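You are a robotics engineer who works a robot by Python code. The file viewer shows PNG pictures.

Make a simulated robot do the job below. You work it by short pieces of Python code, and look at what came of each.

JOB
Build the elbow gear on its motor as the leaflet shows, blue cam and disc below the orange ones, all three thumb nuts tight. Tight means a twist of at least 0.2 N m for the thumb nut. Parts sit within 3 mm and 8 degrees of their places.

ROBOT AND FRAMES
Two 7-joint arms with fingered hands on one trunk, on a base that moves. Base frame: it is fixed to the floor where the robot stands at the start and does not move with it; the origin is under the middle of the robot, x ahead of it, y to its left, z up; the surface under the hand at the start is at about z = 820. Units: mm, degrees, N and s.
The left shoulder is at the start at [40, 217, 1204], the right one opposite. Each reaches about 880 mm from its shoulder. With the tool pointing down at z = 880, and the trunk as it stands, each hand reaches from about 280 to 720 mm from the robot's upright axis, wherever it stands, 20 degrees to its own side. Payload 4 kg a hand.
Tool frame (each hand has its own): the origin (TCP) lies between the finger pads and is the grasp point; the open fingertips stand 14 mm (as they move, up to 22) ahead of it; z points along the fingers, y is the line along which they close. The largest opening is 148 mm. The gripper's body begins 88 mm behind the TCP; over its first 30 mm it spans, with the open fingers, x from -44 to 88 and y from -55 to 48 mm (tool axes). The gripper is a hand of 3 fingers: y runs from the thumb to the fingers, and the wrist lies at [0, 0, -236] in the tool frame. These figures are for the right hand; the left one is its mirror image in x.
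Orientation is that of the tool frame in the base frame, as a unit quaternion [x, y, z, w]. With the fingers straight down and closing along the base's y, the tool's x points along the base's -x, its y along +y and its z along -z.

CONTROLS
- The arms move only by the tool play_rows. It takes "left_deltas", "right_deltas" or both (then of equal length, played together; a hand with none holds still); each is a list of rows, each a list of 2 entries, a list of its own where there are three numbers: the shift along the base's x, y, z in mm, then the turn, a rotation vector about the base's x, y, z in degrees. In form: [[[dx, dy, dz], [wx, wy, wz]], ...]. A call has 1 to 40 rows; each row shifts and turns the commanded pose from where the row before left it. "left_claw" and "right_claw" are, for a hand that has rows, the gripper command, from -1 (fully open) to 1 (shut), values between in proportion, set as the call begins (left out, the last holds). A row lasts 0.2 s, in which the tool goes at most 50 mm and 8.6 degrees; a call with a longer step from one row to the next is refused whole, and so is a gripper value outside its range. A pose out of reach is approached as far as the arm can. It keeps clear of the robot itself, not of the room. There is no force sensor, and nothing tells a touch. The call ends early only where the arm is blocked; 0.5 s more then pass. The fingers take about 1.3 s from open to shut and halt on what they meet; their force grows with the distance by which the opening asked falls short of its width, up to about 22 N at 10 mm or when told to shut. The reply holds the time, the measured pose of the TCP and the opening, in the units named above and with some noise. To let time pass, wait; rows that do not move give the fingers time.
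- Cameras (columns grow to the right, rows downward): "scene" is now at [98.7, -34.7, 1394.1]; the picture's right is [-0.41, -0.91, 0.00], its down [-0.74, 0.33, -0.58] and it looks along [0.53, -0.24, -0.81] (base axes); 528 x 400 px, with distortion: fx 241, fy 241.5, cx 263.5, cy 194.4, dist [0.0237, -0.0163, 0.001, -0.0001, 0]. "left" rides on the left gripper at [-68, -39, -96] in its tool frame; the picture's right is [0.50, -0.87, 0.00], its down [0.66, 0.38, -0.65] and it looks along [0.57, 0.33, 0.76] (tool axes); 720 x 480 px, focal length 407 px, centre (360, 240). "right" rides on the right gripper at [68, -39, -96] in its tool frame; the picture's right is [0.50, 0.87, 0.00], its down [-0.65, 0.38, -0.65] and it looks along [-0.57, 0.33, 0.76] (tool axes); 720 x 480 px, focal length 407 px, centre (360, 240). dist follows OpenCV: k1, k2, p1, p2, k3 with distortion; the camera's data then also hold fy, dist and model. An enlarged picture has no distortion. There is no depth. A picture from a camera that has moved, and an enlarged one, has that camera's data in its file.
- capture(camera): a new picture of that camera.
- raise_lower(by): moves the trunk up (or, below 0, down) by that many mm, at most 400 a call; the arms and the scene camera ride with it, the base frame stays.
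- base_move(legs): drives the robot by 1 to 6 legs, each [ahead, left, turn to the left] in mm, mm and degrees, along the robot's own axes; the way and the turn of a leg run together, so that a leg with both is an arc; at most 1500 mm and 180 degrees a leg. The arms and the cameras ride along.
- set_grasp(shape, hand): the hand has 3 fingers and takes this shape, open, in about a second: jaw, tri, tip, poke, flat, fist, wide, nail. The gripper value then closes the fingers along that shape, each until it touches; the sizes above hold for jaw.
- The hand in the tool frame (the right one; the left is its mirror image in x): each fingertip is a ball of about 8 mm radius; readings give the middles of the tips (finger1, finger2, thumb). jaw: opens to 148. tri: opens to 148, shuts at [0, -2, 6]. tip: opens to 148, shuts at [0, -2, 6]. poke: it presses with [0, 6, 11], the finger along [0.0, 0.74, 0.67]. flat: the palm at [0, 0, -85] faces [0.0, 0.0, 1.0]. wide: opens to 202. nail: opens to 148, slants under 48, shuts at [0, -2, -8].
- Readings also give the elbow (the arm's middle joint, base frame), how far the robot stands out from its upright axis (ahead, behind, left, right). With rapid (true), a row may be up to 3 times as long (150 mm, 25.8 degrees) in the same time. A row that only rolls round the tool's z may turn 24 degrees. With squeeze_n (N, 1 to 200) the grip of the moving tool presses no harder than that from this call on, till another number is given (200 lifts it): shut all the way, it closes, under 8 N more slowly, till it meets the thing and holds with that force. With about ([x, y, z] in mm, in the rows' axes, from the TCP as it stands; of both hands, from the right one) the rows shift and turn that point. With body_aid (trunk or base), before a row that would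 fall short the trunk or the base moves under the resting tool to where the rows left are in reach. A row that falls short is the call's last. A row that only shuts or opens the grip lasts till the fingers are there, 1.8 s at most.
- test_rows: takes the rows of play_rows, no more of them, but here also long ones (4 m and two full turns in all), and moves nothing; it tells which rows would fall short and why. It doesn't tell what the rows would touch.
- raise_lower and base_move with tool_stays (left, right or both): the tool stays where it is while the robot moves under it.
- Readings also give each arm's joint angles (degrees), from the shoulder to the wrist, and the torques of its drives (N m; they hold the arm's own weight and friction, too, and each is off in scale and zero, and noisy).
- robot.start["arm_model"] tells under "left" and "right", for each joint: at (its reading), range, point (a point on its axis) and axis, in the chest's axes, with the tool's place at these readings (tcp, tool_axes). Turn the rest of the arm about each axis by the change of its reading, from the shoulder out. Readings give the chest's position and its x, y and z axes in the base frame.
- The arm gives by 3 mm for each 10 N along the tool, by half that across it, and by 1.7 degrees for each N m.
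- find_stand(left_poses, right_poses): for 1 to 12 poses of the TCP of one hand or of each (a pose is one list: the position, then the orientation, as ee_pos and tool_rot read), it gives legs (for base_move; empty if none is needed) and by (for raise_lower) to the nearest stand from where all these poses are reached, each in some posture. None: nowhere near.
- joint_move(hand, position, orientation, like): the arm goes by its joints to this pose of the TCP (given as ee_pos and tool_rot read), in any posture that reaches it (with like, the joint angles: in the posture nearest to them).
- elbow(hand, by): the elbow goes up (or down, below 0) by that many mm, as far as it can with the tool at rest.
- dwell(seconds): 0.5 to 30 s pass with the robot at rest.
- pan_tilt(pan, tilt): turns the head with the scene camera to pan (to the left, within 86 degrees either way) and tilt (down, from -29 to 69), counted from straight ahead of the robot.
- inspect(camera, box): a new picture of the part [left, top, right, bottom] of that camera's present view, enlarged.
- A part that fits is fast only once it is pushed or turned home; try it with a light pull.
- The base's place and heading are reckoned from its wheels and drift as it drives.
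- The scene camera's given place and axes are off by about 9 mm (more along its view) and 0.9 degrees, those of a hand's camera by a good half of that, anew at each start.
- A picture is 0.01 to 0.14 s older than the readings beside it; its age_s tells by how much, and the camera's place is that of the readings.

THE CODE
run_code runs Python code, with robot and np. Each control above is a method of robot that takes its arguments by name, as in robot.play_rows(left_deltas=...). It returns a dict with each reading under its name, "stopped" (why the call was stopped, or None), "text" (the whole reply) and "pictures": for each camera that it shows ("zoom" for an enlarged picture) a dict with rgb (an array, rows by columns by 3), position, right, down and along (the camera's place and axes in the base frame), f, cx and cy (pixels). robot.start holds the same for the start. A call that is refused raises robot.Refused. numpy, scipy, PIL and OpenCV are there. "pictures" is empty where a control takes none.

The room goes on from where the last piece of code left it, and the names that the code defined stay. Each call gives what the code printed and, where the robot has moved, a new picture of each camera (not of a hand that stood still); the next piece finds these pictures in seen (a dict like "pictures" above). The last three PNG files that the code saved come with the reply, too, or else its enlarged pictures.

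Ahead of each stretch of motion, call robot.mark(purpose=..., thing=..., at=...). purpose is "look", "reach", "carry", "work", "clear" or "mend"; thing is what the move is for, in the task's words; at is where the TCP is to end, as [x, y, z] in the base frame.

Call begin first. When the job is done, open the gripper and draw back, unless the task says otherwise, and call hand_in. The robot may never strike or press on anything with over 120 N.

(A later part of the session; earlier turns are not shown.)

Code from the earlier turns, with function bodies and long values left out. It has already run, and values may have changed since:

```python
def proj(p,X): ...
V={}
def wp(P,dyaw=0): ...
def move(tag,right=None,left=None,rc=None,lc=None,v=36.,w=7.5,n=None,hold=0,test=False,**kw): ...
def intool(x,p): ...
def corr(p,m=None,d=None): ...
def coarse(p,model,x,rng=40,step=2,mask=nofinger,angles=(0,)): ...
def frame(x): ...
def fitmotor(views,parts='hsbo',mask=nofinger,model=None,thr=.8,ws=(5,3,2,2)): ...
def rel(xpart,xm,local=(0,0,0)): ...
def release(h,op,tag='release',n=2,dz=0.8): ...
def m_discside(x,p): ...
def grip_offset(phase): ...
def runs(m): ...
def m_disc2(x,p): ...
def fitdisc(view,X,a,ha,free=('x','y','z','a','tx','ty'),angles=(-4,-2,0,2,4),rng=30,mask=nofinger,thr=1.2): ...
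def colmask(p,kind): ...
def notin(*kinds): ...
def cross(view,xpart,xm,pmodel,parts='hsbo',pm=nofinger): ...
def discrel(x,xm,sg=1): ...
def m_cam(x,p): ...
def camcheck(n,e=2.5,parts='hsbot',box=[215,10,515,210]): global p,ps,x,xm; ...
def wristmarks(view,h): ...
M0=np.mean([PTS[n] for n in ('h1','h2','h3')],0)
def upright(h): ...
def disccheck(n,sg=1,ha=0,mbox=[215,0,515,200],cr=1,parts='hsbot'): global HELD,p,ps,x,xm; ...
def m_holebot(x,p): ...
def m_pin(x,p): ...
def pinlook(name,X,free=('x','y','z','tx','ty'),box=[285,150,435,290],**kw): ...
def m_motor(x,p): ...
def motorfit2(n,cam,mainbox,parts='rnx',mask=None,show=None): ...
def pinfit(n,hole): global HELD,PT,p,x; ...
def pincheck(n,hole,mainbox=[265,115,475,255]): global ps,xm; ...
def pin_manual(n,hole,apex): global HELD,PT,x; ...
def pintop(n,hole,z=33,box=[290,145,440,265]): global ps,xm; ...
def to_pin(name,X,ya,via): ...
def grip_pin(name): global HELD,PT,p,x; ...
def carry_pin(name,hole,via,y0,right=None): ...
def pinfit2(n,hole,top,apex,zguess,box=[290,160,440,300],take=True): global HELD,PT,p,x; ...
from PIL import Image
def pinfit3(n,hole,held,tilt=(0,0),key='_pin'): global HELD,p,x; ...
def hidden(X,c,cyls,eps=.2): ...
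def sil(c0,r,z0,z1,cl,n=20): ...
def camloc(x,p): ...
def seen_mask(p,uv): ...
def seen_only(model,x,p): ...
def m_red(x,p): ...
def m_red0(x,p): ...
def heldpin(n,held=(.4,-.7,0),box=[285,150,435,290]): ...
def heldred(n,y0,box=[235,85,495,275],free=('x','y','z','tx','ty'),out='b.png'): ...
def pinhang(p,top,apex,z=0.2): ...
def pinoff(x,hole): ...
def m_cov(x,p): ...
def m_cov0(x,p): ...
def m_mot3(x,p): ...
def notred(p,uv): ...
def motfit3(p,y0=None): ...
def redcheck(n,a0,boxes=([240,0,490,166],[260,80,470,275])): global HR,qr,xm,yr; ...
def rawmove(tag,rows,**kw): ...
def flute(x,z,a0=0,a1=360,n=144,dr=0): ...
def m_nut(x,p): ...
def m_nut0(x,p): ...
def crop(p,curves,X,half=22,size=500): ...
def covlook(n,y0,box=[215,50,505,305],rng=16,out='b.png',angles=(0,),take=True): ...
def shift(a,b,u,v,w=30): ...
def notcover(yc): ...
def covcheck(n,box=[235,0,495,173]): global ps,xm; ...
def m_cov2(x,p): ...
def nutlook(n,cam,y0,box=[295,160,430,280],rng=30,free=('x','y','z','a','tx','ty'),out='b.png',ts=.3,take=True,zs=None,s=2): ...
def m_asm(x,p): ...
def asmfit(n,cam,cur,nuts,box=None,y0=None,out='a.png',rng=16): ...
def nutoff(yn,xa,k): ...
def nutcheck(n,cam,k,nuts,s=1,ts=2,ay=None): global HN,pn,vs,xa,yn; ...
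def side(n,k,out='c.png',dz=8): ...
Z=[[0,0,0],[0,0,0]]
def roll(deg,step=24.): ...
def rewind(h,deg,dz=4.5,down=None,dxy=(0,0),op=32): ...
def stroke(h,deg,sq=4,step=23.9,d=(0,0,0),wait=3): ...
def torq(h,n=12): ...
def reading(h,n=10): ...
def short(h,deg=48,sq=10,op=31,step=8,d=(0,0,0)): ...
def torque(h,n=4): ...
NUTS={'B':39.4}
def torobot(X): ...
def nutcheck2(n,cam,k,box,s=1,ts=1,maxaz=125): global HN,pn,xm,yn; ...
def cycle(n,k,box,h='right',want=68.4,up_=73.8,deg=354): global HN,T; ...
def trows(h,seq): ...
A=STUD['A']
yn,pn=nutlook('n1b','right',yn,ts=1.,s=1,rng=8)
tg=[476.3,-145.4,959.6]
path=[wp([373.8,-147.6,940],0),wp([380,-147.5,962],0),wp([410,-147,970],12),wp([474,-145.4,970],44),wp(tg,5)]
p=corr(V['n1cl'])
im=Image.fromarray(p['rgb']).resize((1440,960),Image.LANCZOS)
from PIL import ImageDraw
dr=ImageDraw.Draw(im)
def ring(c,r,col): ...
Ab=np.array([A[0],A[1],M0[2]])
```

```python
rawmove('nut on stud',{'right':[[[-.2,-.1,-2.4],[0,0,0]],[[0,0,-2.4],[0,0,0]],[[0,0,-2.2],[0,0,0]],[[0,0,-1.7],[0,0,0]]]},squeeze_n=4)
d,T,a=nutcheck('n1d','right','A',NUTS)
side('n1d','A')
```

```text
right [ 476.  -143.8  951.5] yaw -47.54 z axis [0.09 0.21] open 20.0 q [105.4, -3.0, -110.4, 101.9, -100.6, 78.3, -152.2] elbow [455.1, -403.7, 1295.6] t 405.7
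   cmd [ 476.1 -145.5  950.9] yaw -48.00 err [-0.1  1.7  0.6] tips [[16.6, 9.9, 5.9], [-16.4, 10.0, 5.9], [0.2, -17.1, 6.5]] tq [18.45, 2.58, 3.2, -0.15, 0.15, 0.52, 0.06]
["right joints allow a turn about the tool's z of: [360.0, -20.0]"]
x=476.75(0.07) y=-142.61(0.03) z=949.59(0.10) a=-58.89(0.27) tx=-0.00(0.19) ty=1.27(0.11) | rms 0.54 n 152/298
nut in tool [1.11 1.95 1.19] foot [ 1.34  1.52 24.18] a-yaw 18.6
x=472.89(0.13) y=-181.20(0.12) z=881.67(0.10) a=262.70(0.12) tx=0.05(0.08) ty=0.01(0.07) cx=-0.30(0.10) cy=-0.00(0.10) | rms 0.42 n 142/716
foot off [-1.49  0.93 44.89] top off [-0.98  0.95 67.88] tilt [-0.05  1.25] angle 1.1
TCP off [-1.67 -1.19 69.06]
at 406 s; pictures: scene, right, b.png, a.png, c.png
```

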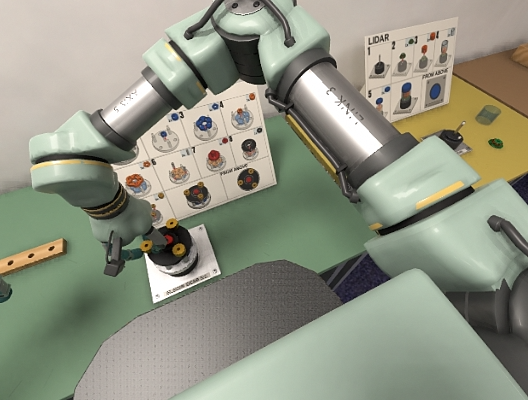

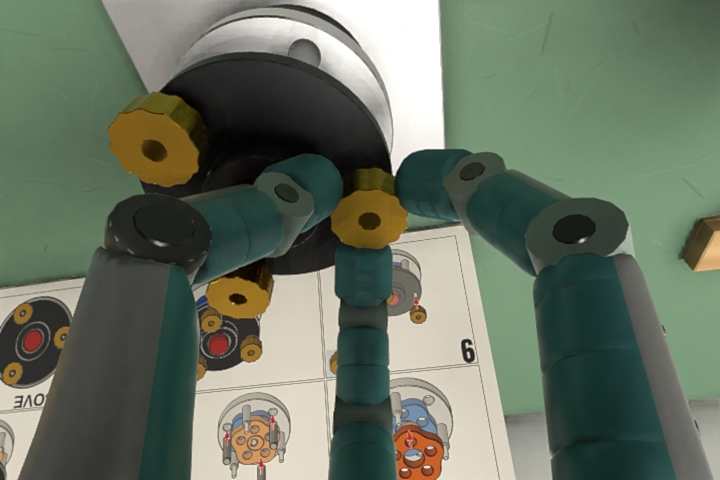

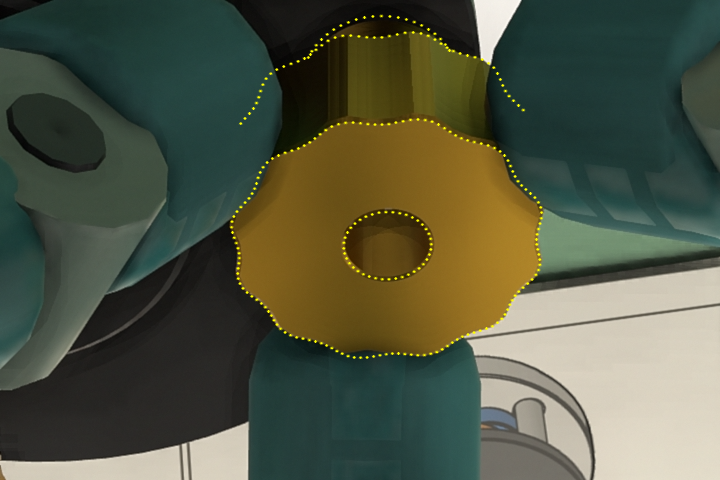

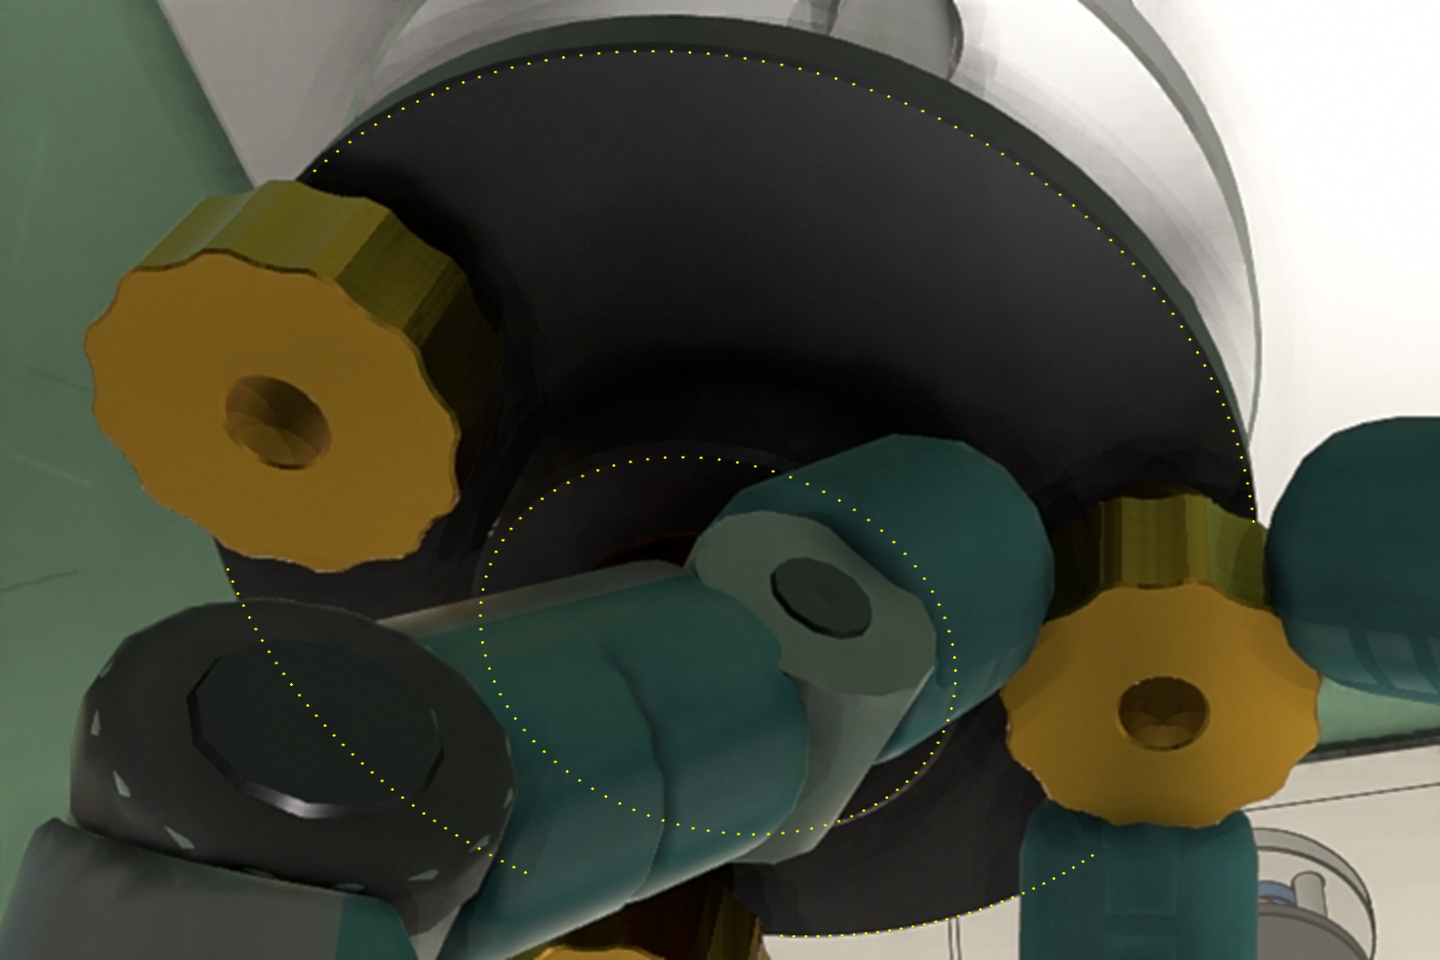

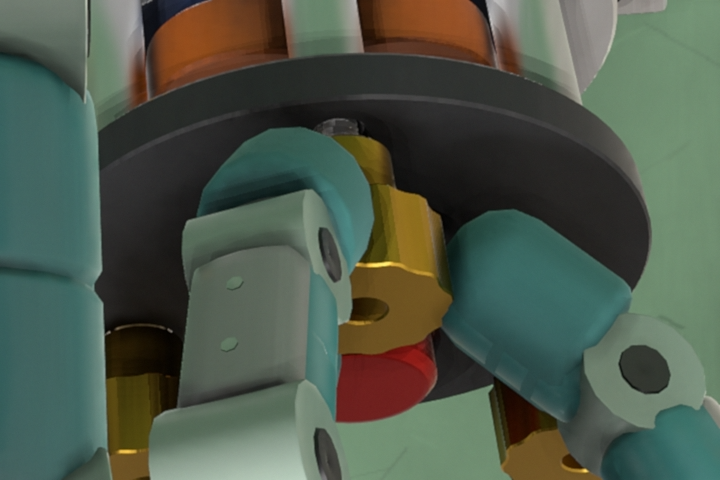

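```python
robot.mark(purpose='work',thing='third thumb nut',at=[476.6,-144.6,950])
rawmove('stroke',{'right':[[[.5,.9,-.9],[0,0,0]]]+roll(-354,23.9)},squeeze_n=4)
HN=np.array([0.3,.5,1.5])
d,T,a=nutcheck('n1e','right','A',NUTS)
side('n1e','A')
```

```text
right [ 477.  -143.2  950.2] yaw -42.20 z axis [0.19 0.17] open 19.9 q [74.8, -1.4, -76.3, 101.8, -153.3, 134.9, 173.9] elbow [450.5, -416.4, 1115.1] t 409.5
   cmd [ 476.6 -144.6  950. ] yaw -42.00 err [0.4 1.4 0.2] tips [[17.3, 8.7, 6.8], [-16.4, 10.0, 5.9], [0.2, -17.1, 6.5]] tq [17.29, -2.71, 3.21, 1.98, 0.17, 0.64, 0.08]
["right joints allow a turn about the tool's z of: [0.0, -360.0]"]
x=475.42(0.08) y=-142.32(0.02) z=948.36(0.11) a=-50.06(0.29) tx=-0.25(0.17) ty=1.25(0.11) | rms 0.56 n 158/298
nut in tool [0.71 1.82 0.42] foot [ 0.97  1.33 23.41] a-yaw 22.1
x=470.68(0.12) y=-180.32(0.12) z=882.39(0.07) a=262.70(0.12) tx=0.02(0.07) ty=0.11(0.06) cx=-0.30(0.10) cy=-0.00(0.10) | rms 0.36 n 157/716
foot off [-0.68  0.23 42.97] top off [-0.23  0.33 65.96] tilt [-0.27  1.14] angle 9.9
TCP off [-0.92 -1.49 66.37]
at 409 s; pictures: scene, right, b.png, a.png, c.png
```

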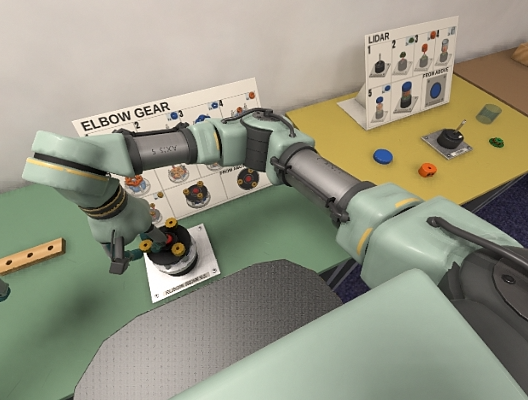

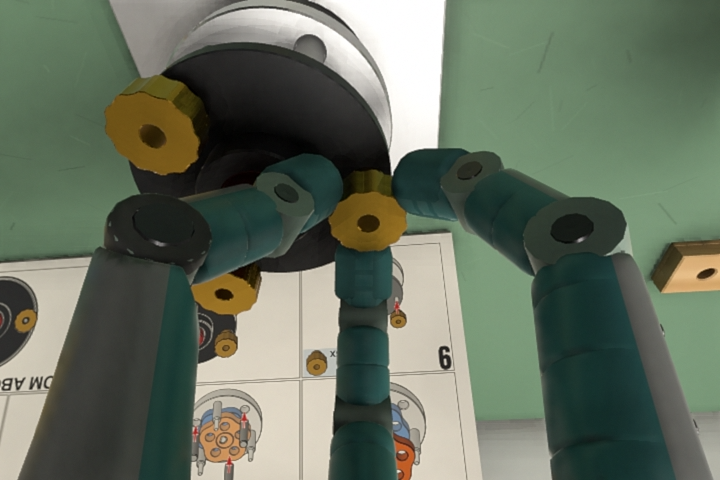

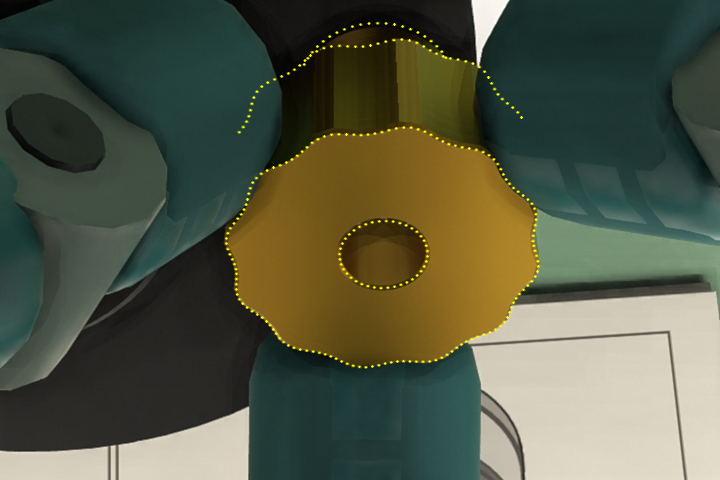

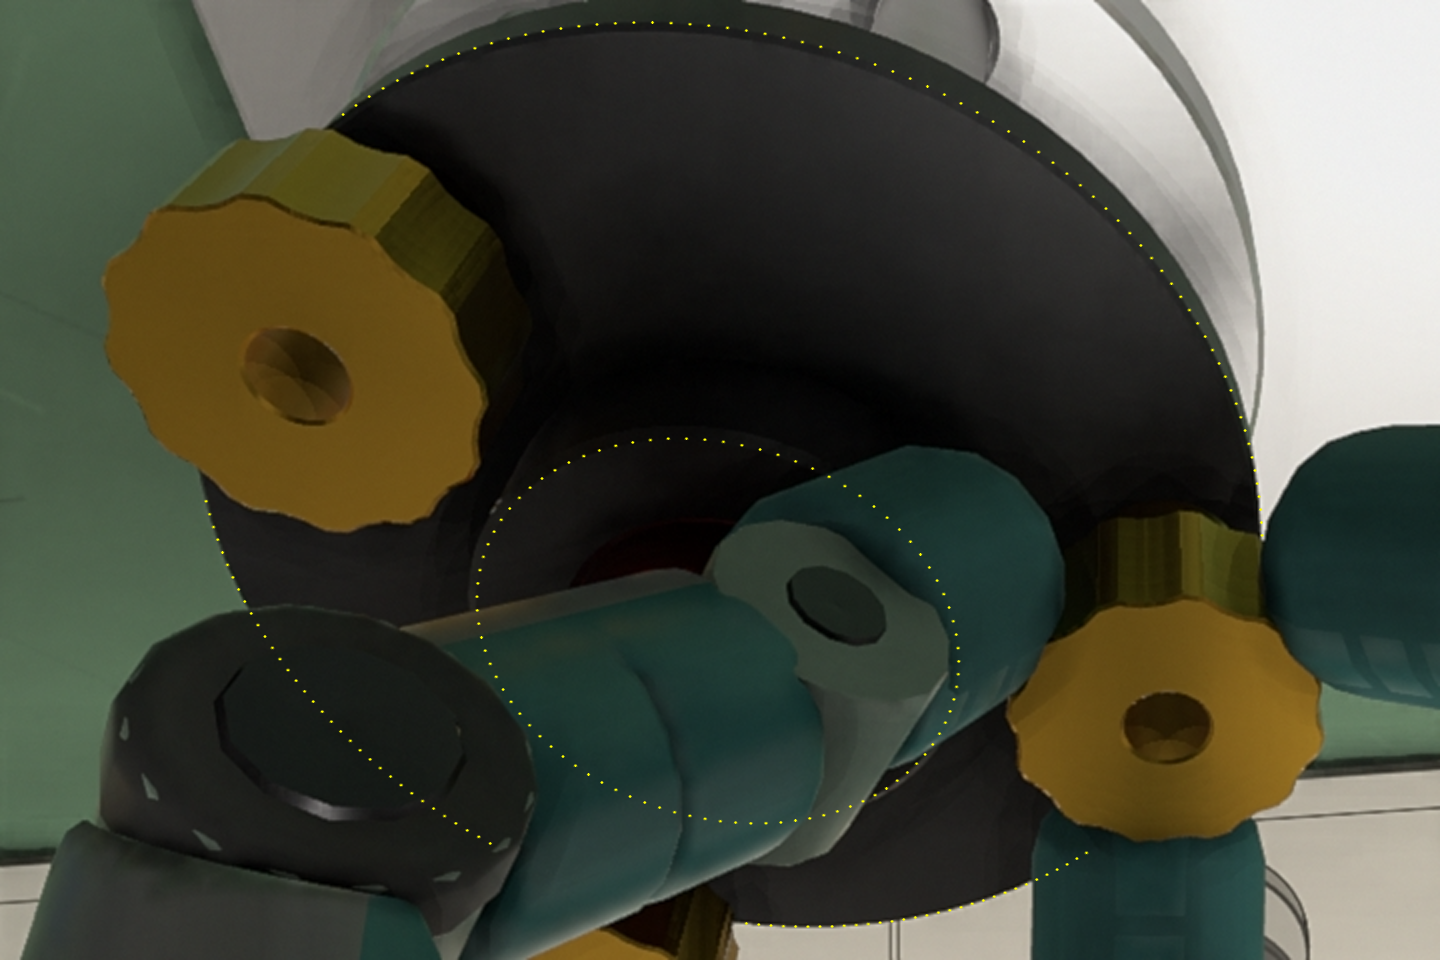

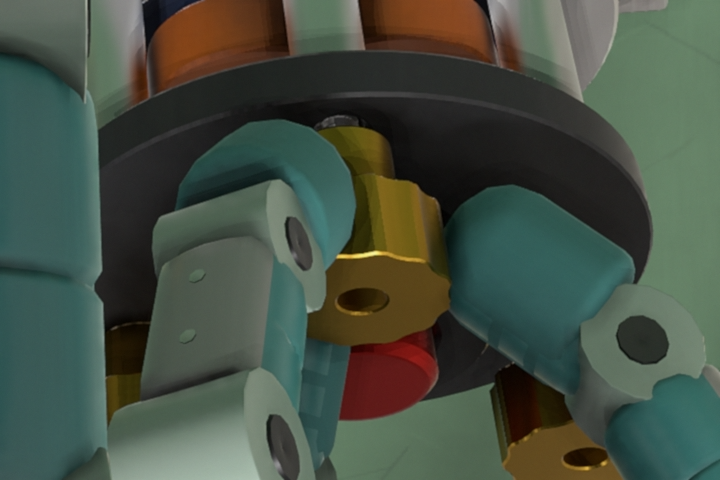

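```python
def sideh(n):
    p=corr(V[n+'l']); im=Image.fromarray(p['rgb']).resize((1440,960),Image.LANCZOS); dr=ImageDraw.Draw(im)
    for h in (39.3,40.3,41.3,42.3,43.3):
        u,v=proj(p,Ab+[0,0,h+23])[0]*2; dr.line([u-70,v,u+70,v],fill='magenta')
    im.crop((450,150,1050,750)).save('c.png')
rewind('right',354,dz=7.2,down=6.2,dxy=(.4,.7),op=32)
stroke('right',354)
HN=np.array([0.3,.5,2.4])
d,T,a=nutcheck('n1f','right','A',NUTS)
side('n1f','A'); sideh('n1f')
```

```text
right [ 477.9 -143.7  949.9] yaw -47.65 z axis [-0.15 -0.06] open 30.6 q [105.1, -3.5, -110.0, 101.3, -101.0, 79.3, -152.5] elbow [451.4, -403.5, 1290.4] t 413.5
   cmd [ 477.  -143.9  951. ] yaw -48.00 err [ 0.9  0.2 -1.1] tips [[21.3, 12.6, 6.0], [-20.5, 11.6, 7.6], [-0.9, -23.8, 5.4]] tq [18.74, 1.53, 3.6, -0.59, 0.0, -0.03, 0.09]
["right joints allow a turn about the tool's z of: [360.0, -20.0]"]
right [ 478.  -143.1  948.9] yaw -41.73 z axis [-0.17  0.19] open 20.0 q [74.5, -1.5, -76.1, 101.2, -153.5, 135.2, 172.8] elbow [449.9, -413.7, 1111.7] t 418.3
   cmd [ 477.  -143.9  951. ] yaw -42.00 err [ 1.   0.8 -2.1] tips [[16.5, 9.7, 6.3], [-15.4, 9.5, 6.3], [0.1, -19.1, 6.1]] tq [19.92, -1.76, 3.52, 1.28, -0.14, 0.06, -0.04]
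["right joints allow a turn about the tool's z of: [0.0, -360.0]"]
x=477.02(0.10) y=-143.17(0.03) z=947.01(0.14) a=-44.04(0.35) tx=0.13(0.22) ty=0.90(0.15) | rms 0.64 n 176/298
nut in tool [0.89 0.73 1.32] foot [ 1.07  0.53 24.32] a-yaw 27.7
x=472.28(0.12) y=-181.12(0.12) z=882.01(0.08) a=262.70(0.12) tx=0.03(0.07) ty=0.08(0.06) cx=-0.30(0.10) cy=-0.00(0.10) | rms 0.33 n 159/716
foot off [-0.5   0.33 42.  ] top off [-0.17  0.29 65.  ] tilt [0.1  0.82] angle 16.0
TCP off [ 0.01 -0.85 66.31]
at 418 s; pictures: scene, b.png, a.png, c.png
```

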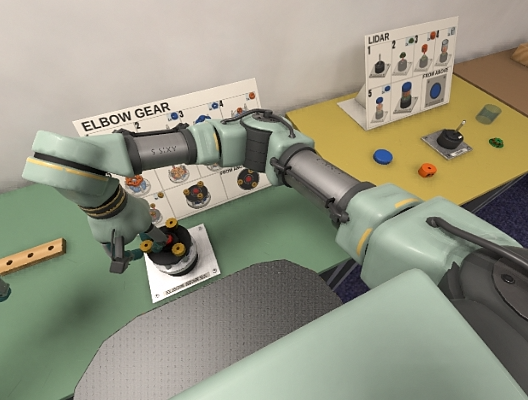

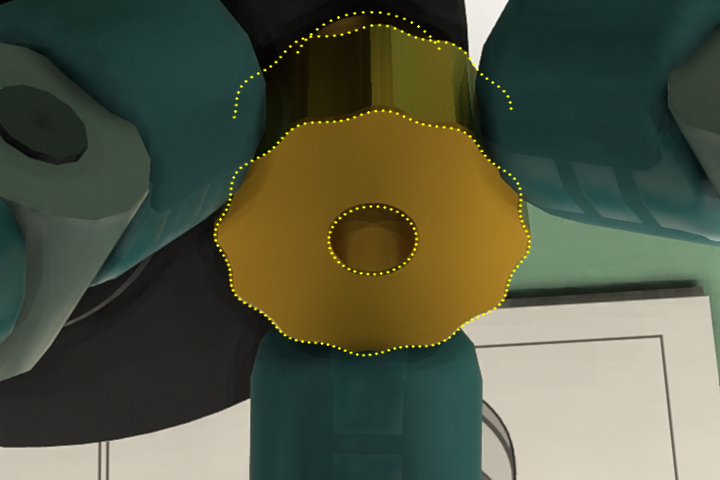

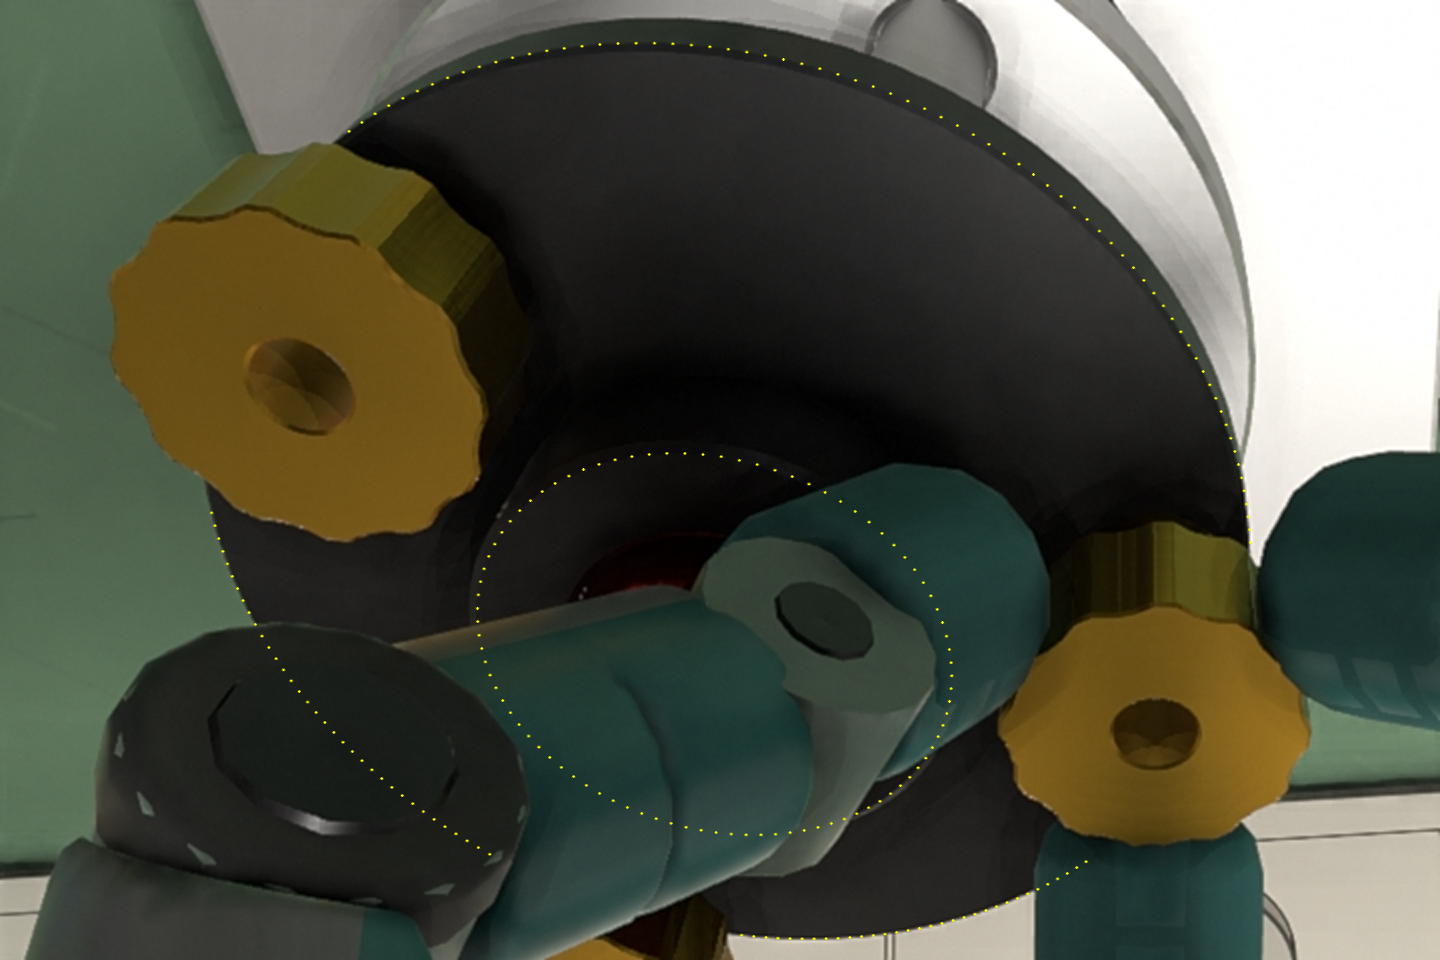

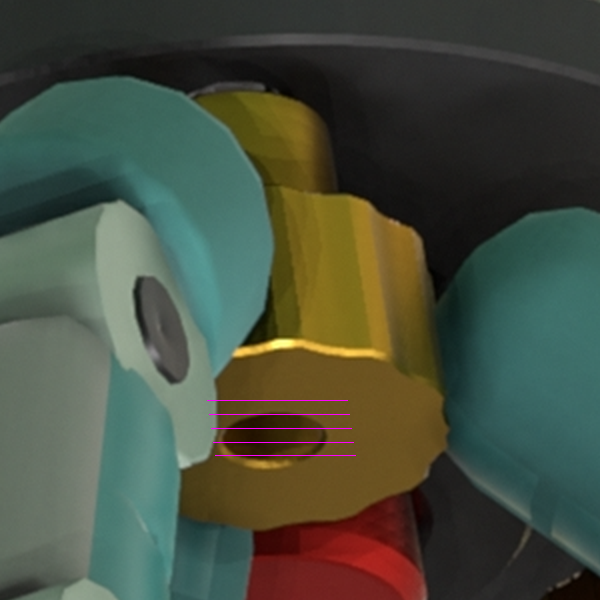

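```python
rewind('right',354,dz=7.4,down=7.0,dxy=(0,.3),op=32)
stroke('right',354)
HN=np.array([0.6,.5,2.6])
d,T,a=nutcheck('n1g','right','A',NUTS)
side('n1g','A'); sideh('n1g')
```

```text
right [ 477.9 -142.3  951.9] yaw -47.54 z axis [0.09 0.21] open 30.4 q [104.7, -3.3, -109.5, 101.5, -101.8, 79.8, -152.2] elbow [456.5, -403.9, 1287.7] t 422.2
   cmd [ 477.  -143.6  951.4] yaw -48.00 err [0.9 1.3 0.5] tips [[20.6, 11.5, 6.7], [-21.9, 12.3, 5.6], [0.4, -24.4, 6.9]] tq [18.75, 1.22, 3.85, -0.88, 0.01, -0.08, -0.05]
["right joints allow a turn about the tool's z of: [360.0, -20.0]"]
right [ 477.5 -142.7  951.5] yaw -41.69 z axis [0.04 0.11] open 19.9 q [74.4, -1.5, -76.5, 101.7, -153.4, 134.5, 173.6] elbow [453.3, -414.7, 1115.4] t 426.7
   cmd [ 477.  -143.6  951.4] yaw -42.00 err [0.5 0.9 0.1] tips [[15.7, 9.1, 5.2], [-16.1, 9.3, 6.5], [0.7, -18.5, 7.1]] tq [19.33, -2.65, 4.16, 1.95, 0.13, 0.52, 0.07]
["right joints allow a turn about the tool's z of: [0.0, -360.0]"]
x=476.68(0.07) y=-143.29(0.02) z=946.15(0.09) a=-55.98(0.25) tx=0.06(0.17) ty=1.27(0.11) | rms 0.51 n 152/298
nut in tool [-0.12  0.65  3.31] foot [ 0.21  0.23 26.31] a-yaw 15.8
x=471.91(0.12) y=-181.21(0.12) z=882.02(0.08) a=262.70(0.12) tx=0.04(0.08) ty=0.11(0.06) cx=-0.30(0.10) cy=-0.00(0.10) | rms 0.36 n 159/716
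foot off [-0.65  0.28 41.11] top off [-0.18  0.28 64.11] tilt [0.02 1.16] angle 4.0
TCP off [-0.71 -0.15 67.42]
at 427 s; pictures: scene, b.png, a.png, c.png
```

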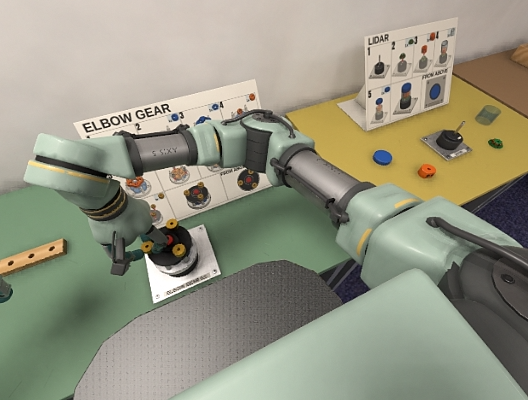

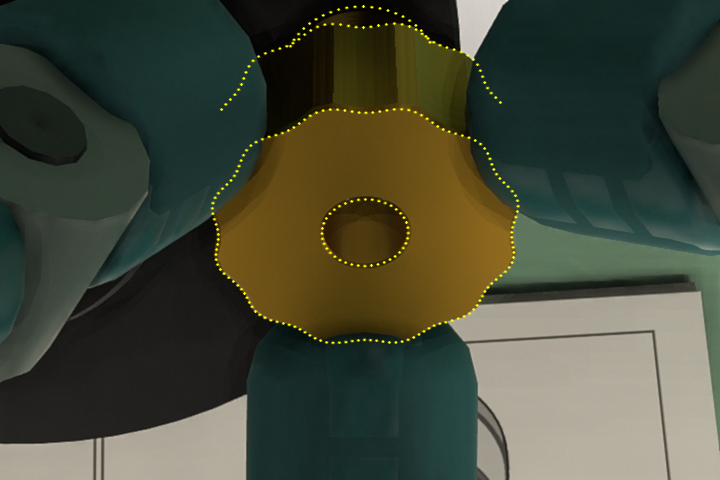

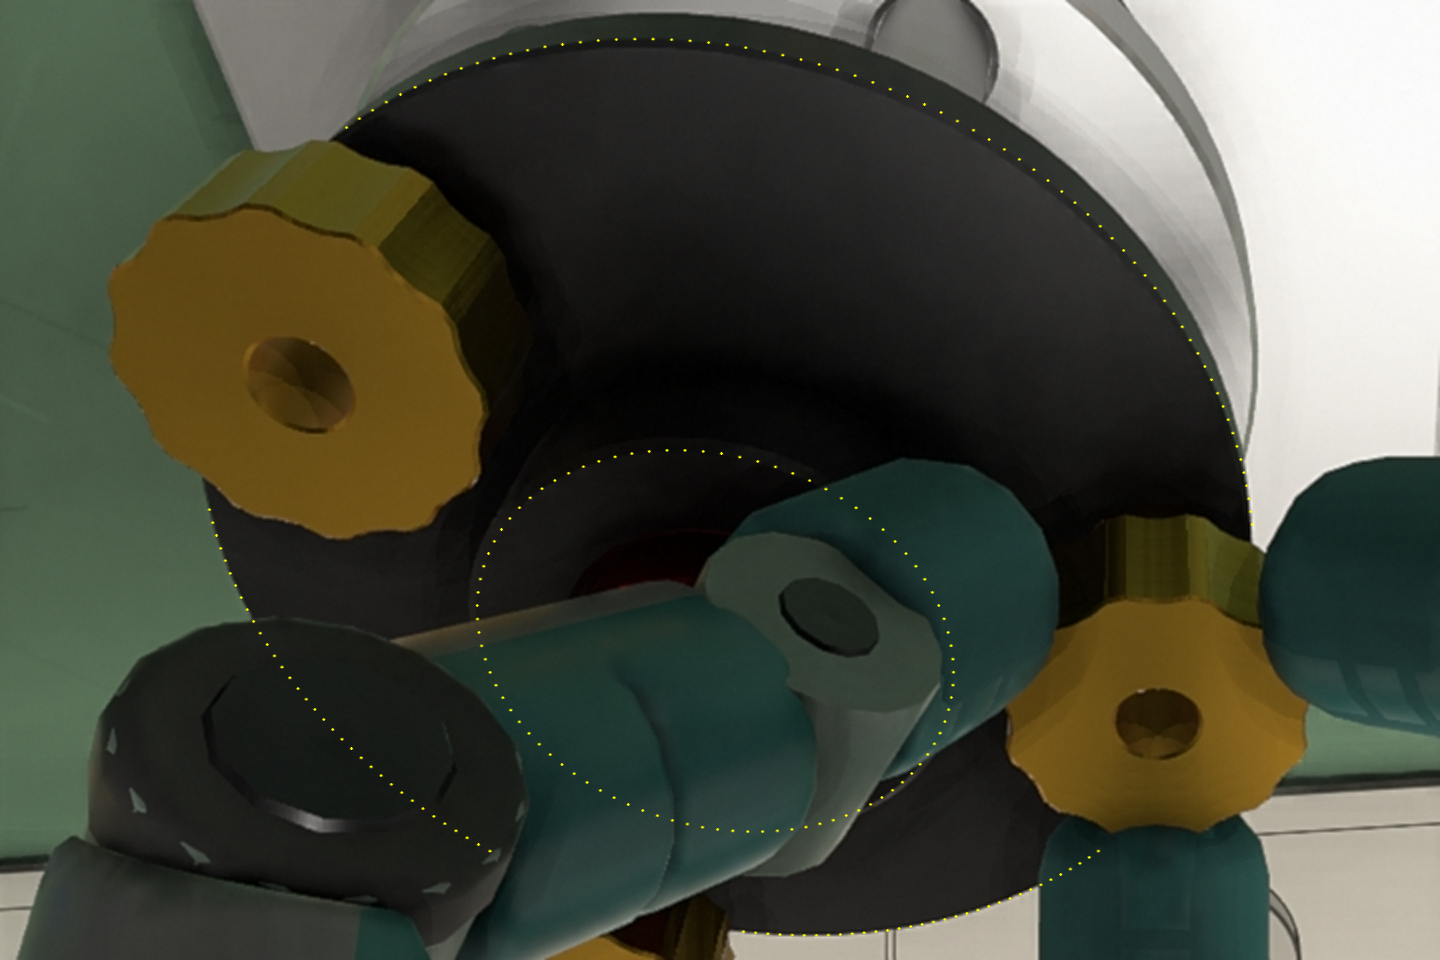

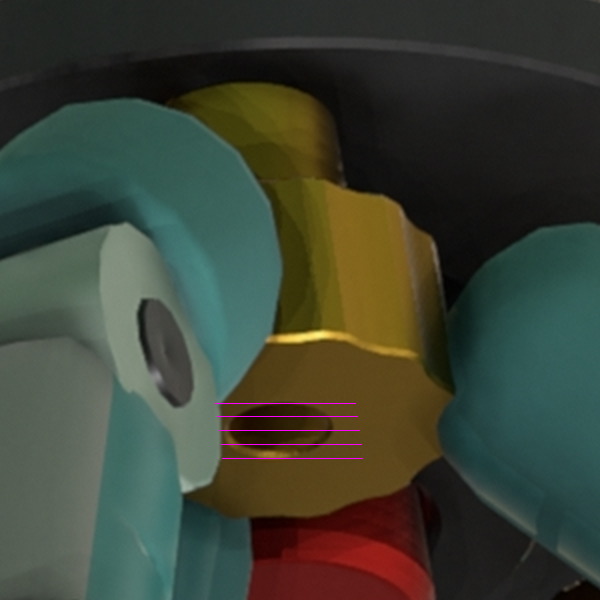

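```python
rewind('right',354,dz=6.6,down=7.4,dxy=(0.1,.0),op=32)
stroke('right',354)
HN=np.array([0.3,.5,3.3])
d,T,a=nutcheck('n1h','right','A',NUTS)
side('n1h','A'); sideh('n1h')
```

```text
right [ 478.3 -141.9  947.9] yaw -47.54 z axis [-0.05 -0.1 ] open 31.9 q [104.8, -3.3, -109.6, 101.3, -101.4, 79.9, -152.9] elbow [453.5, -399.8, 1286.6] t 430.6
   cmd [ 477.1 -143.6  950.6] yaw -48.00 err [ 1.2  1.7 -2.7] tips [[20.2, 11.8, 6.3], [-21.0, 12.1, 6.0], [0.5, -22.8, 4.9]] tq [18.33, 1.24, 3.24, -0.81, 0.06, 0.17, -0.04]
["right joints allow a turn about the tool's z of: [360.0, -20.0]"]
right [ 476.6 -141.7  949.3] yaw -41.58 z axis [-0.17  0.19] open 23.2 q [74.4, -1.7, -76.3, 100.9, -153.4, 134.8, 172.8] elbow [447.4, -415.0, 1113.9] t 435.6
   cmd [ 477.1 -143.6  950.6] yaw -42.00 err [-0.5  1.9 -1.3] tips [[16.0, 8.6, 5.1], [-14.6, 9.0, 4.8], [-0.1, -18.3, 4.7]] tq [20.74, -2.75, 4.77, 0.92, -0.29, -0.26, -0.04]
["right joints allow a turn about the tool's z of: [0.0, -360.0]"]
x=475.33(0.07) y=-142.45(0.02) z=946.72(0.10) a=-40.40(0.28) tx=0.17(0.16) ty=1.18(0.12) | rms 0.53 n 143/298
nut in tool [ 0.37 -0.52  2.76] foot [ 0.64 -0.75 25.76] a-yaw 1.2
x=471.40(0.13) y=-181.03(0.12) z=882.69(0.09) a=262.70(0.12) tx=-0.02(0.08) ty=0.09(0.07) cx=-0.30(0.10) cy=-0.00(0.10) | rms 0.45 n 150/716
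foot off [-1.44  0.94 41.05] top off [-1.    0.86 64.05] tilt [0.19 1.09] angle 19.6
TCP off [-0.37  1.   66.81]
at 436 s; pictures: scene, right, b.png, a.png, c.png
```

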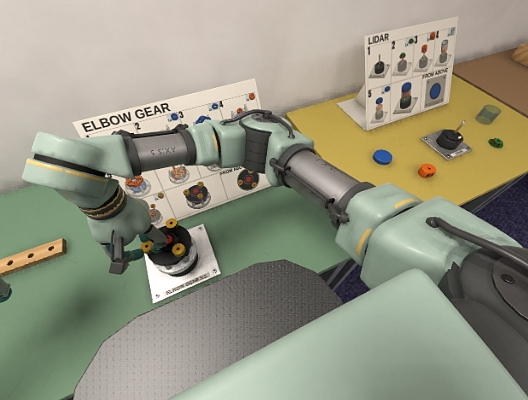

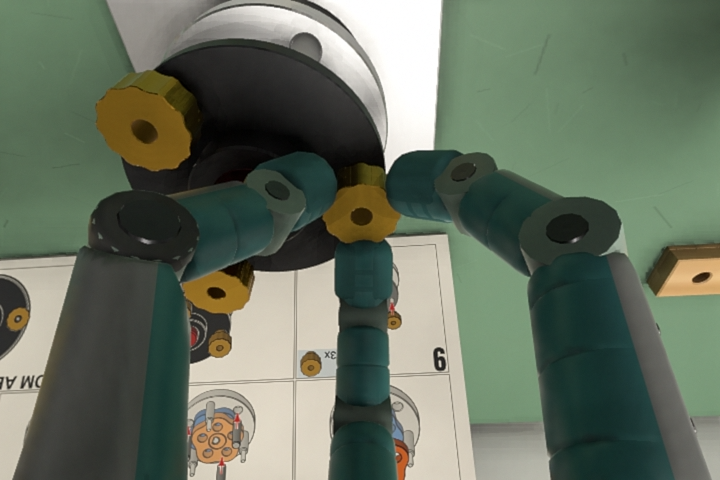

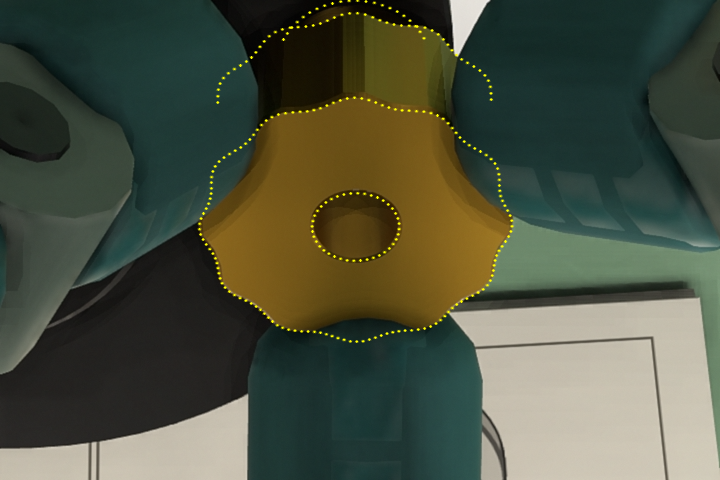

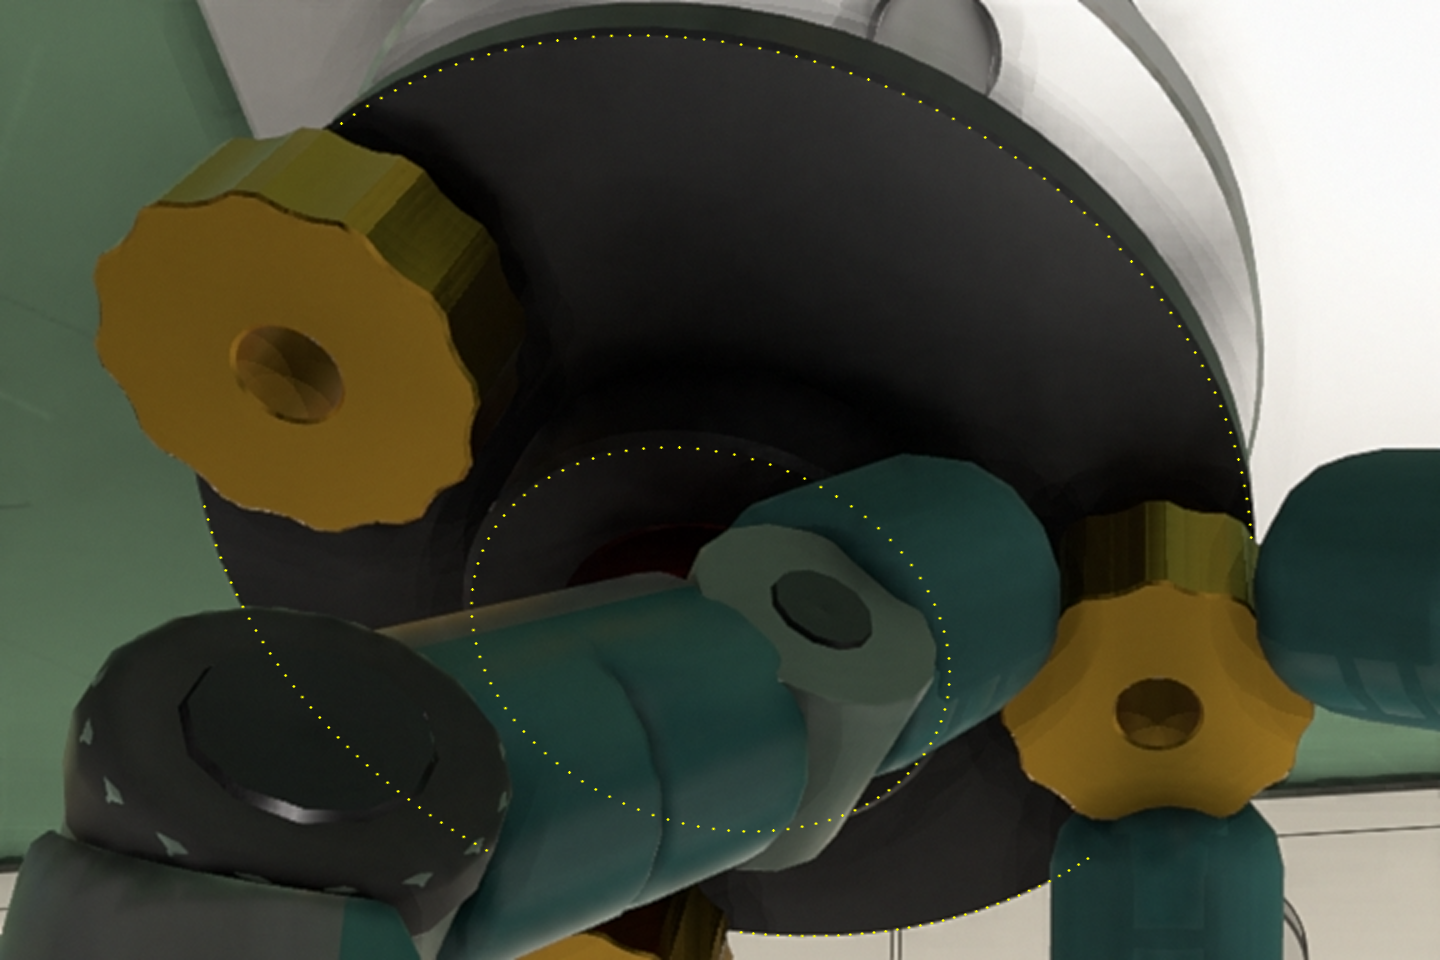

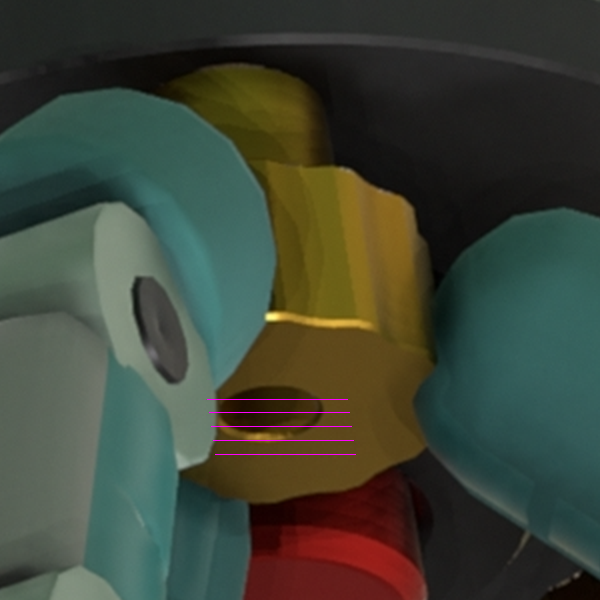

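```python
rewind('right',354,dz=7.0,down=7.2,dxy=(0.1,-.4),op=32)
stroke('right',354)
HN=np.array([0.3,0,4])
d,T,a=nutcheck('n1i','right','A',NUTS)
side('n1i','A'); sideh('n1i')
```

```text
right [ 476.  -144.1  949.5] yaw -47.65 z axis [ 0.1  -0.05] open 33.0 q [104.7, -3.1, -109.5, 101.5, -101.7, 79.8, -152.5] elbow [455.1, -405.4, 1286.7] t 439.5
   cmd [ 477.2 -144.   950.4] yaw -48.00 err [-1.2 -0.1 -0.9] tips [[20.3, 11.3, 5.4], [-20.1, 12.1, 6.5], [-0.4, -24.9, 4.7]] tq [18.66, 2.56, 3.97, -0.8, -0.07, -0.1, -0.04]
["right joints allow a turn about the tool's z of: [360.0, -20.0]"]
right [ 475.8 -143.8  949.1] yaw -41.33 z axis [0.01 0.36] open 21.1 q [73.6, -1.5, -75.6, 101.6, -155.1, 136.1, 171.8] elbow [455.3, -414.4, 1111.7] t 444.5
   cmd [ 477.2 -144.   950.4] yaw -42.00 err [-1.4  0.2 -1.3] tips [[16.2, 9.6, 6.1], [-16.1, 10.5, 6.3], [-0.1, -17.9, 4.6]] tq [18.88, -2.76, 3.35, 1.57, 0.17, 0.45, 0.02]
["right joints allow a turn about the tool's z of: [0.0, -360.0]"]
x=476.58(0.08) y=-142.77(0.02) z=945.87(0.11) a=-30.22(0.27) tx=0.33(0.18) ty=1.17(0.13) | rms 0.54 n 149/298
nut in tool [0.47 0.83 3.51] foot [ 0.81  0.51 26.5 ] a-yaw 11.1
x=472.78(0.13) y=-181.26(0.12) z=882.09(0.08) a=262.70(0.12) tx=-0.03(0.08) ty=0.08(0.07) cx=-0.30(0.10) cy=-0.00(0.10) | rms 0.41 n 148/716
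foot off [-1.56  0.91 40.81] top off [-1.11  0.76 63.81] tilt [0.37 1.1 ] angle 29.8
TCP off [-1.31 -0.2  67.31]
at 444 s; pictures: scene, b.png, a.png, c.png
```

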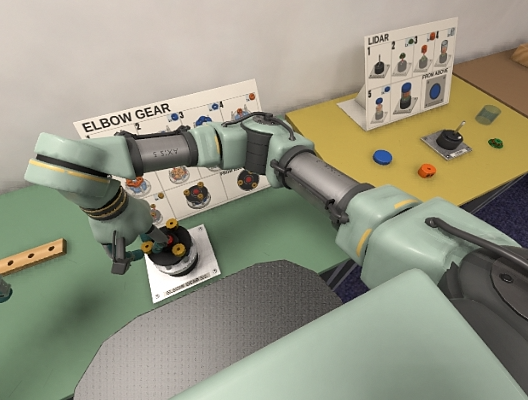

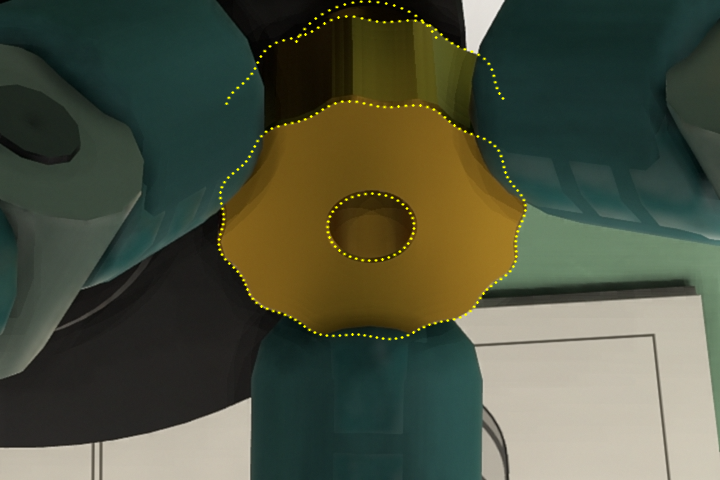

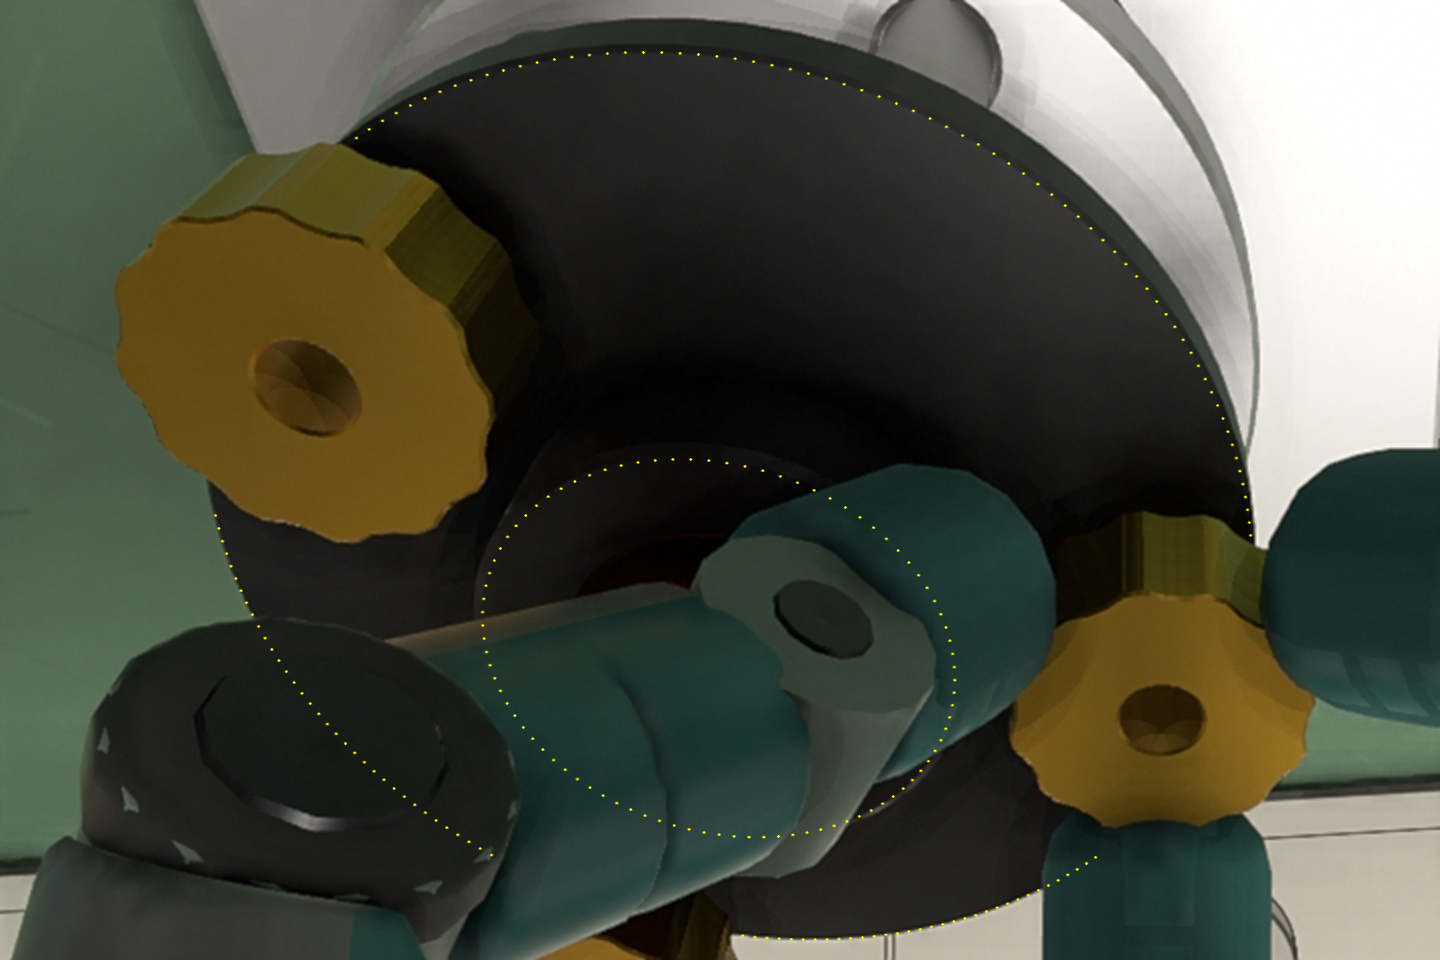

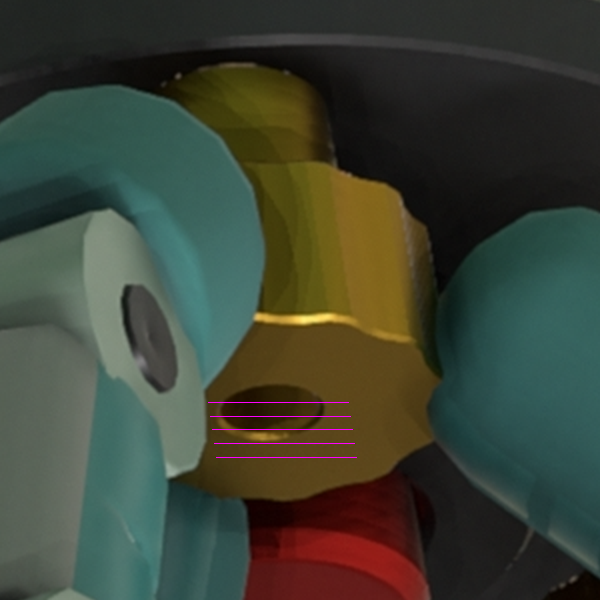

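```python
rewind('right',117,dz=7.0,down=8.7,dxy=(0.1,.4),op=32)
HN=np.array([0.3,0.3,2.5])
d,T,a=nutcheck('n1j','right','A',NUTS)
side('n1j','A'); sideh('n1j')
```

```text
right [ 476.9 -143.8  950. ] yaw 75.71 z axis [-0.59 -0.17] open 31.9 q [87.2, -0.4, -90.4, 100.6, -127.9, 109.7, 72.6] elbow [461.8, -423.1, 1189.9] t 446.4
   cmd [ 477.3 -143.6  948.7] yaw 75.00 err [-0.4 -0.2  1.3] tips [[20.5, 12.1, 6.6], [-20.6, 11.3, 6.7], [-0.8, -24.6, 5.2]] tq [18.85, -1.03, 4.07, 0.22, -0.17, -0.17, -0.05]
["right joints allow a turn about the tool's z of: [120.0, -250.0]"]
x=476.61(0.02) y=-143.00(0.05) z=944.71(0.08) a=60.21(0.22) tx=0.84(0.08) ty=0.29(0.12) | rms 0.52 n 253/298
nut in tool [0.67 0.45 3.33] foot [ 0.22  0.43 26.33] a-yaw 14.6
x=471.49(0.11) y=-180.44(0.11) z=882.13(0.06) a=262.70(0.12) tx=-0.01(0.05) ty=0.05(0.06) cx=-0.30(0.10) cy=-0.00(0.10) | rms 0.38 n 144/716
foot off [ 0.14  0.08 39.6 ] top off [ 0.24 -0.26 62.59] tilt [0.85 0.24] angle 0.2
TCP off [ 0.88  0.28 65.92]
at 446 s; pictures: scene, right, b.png, a.png, c.png
```

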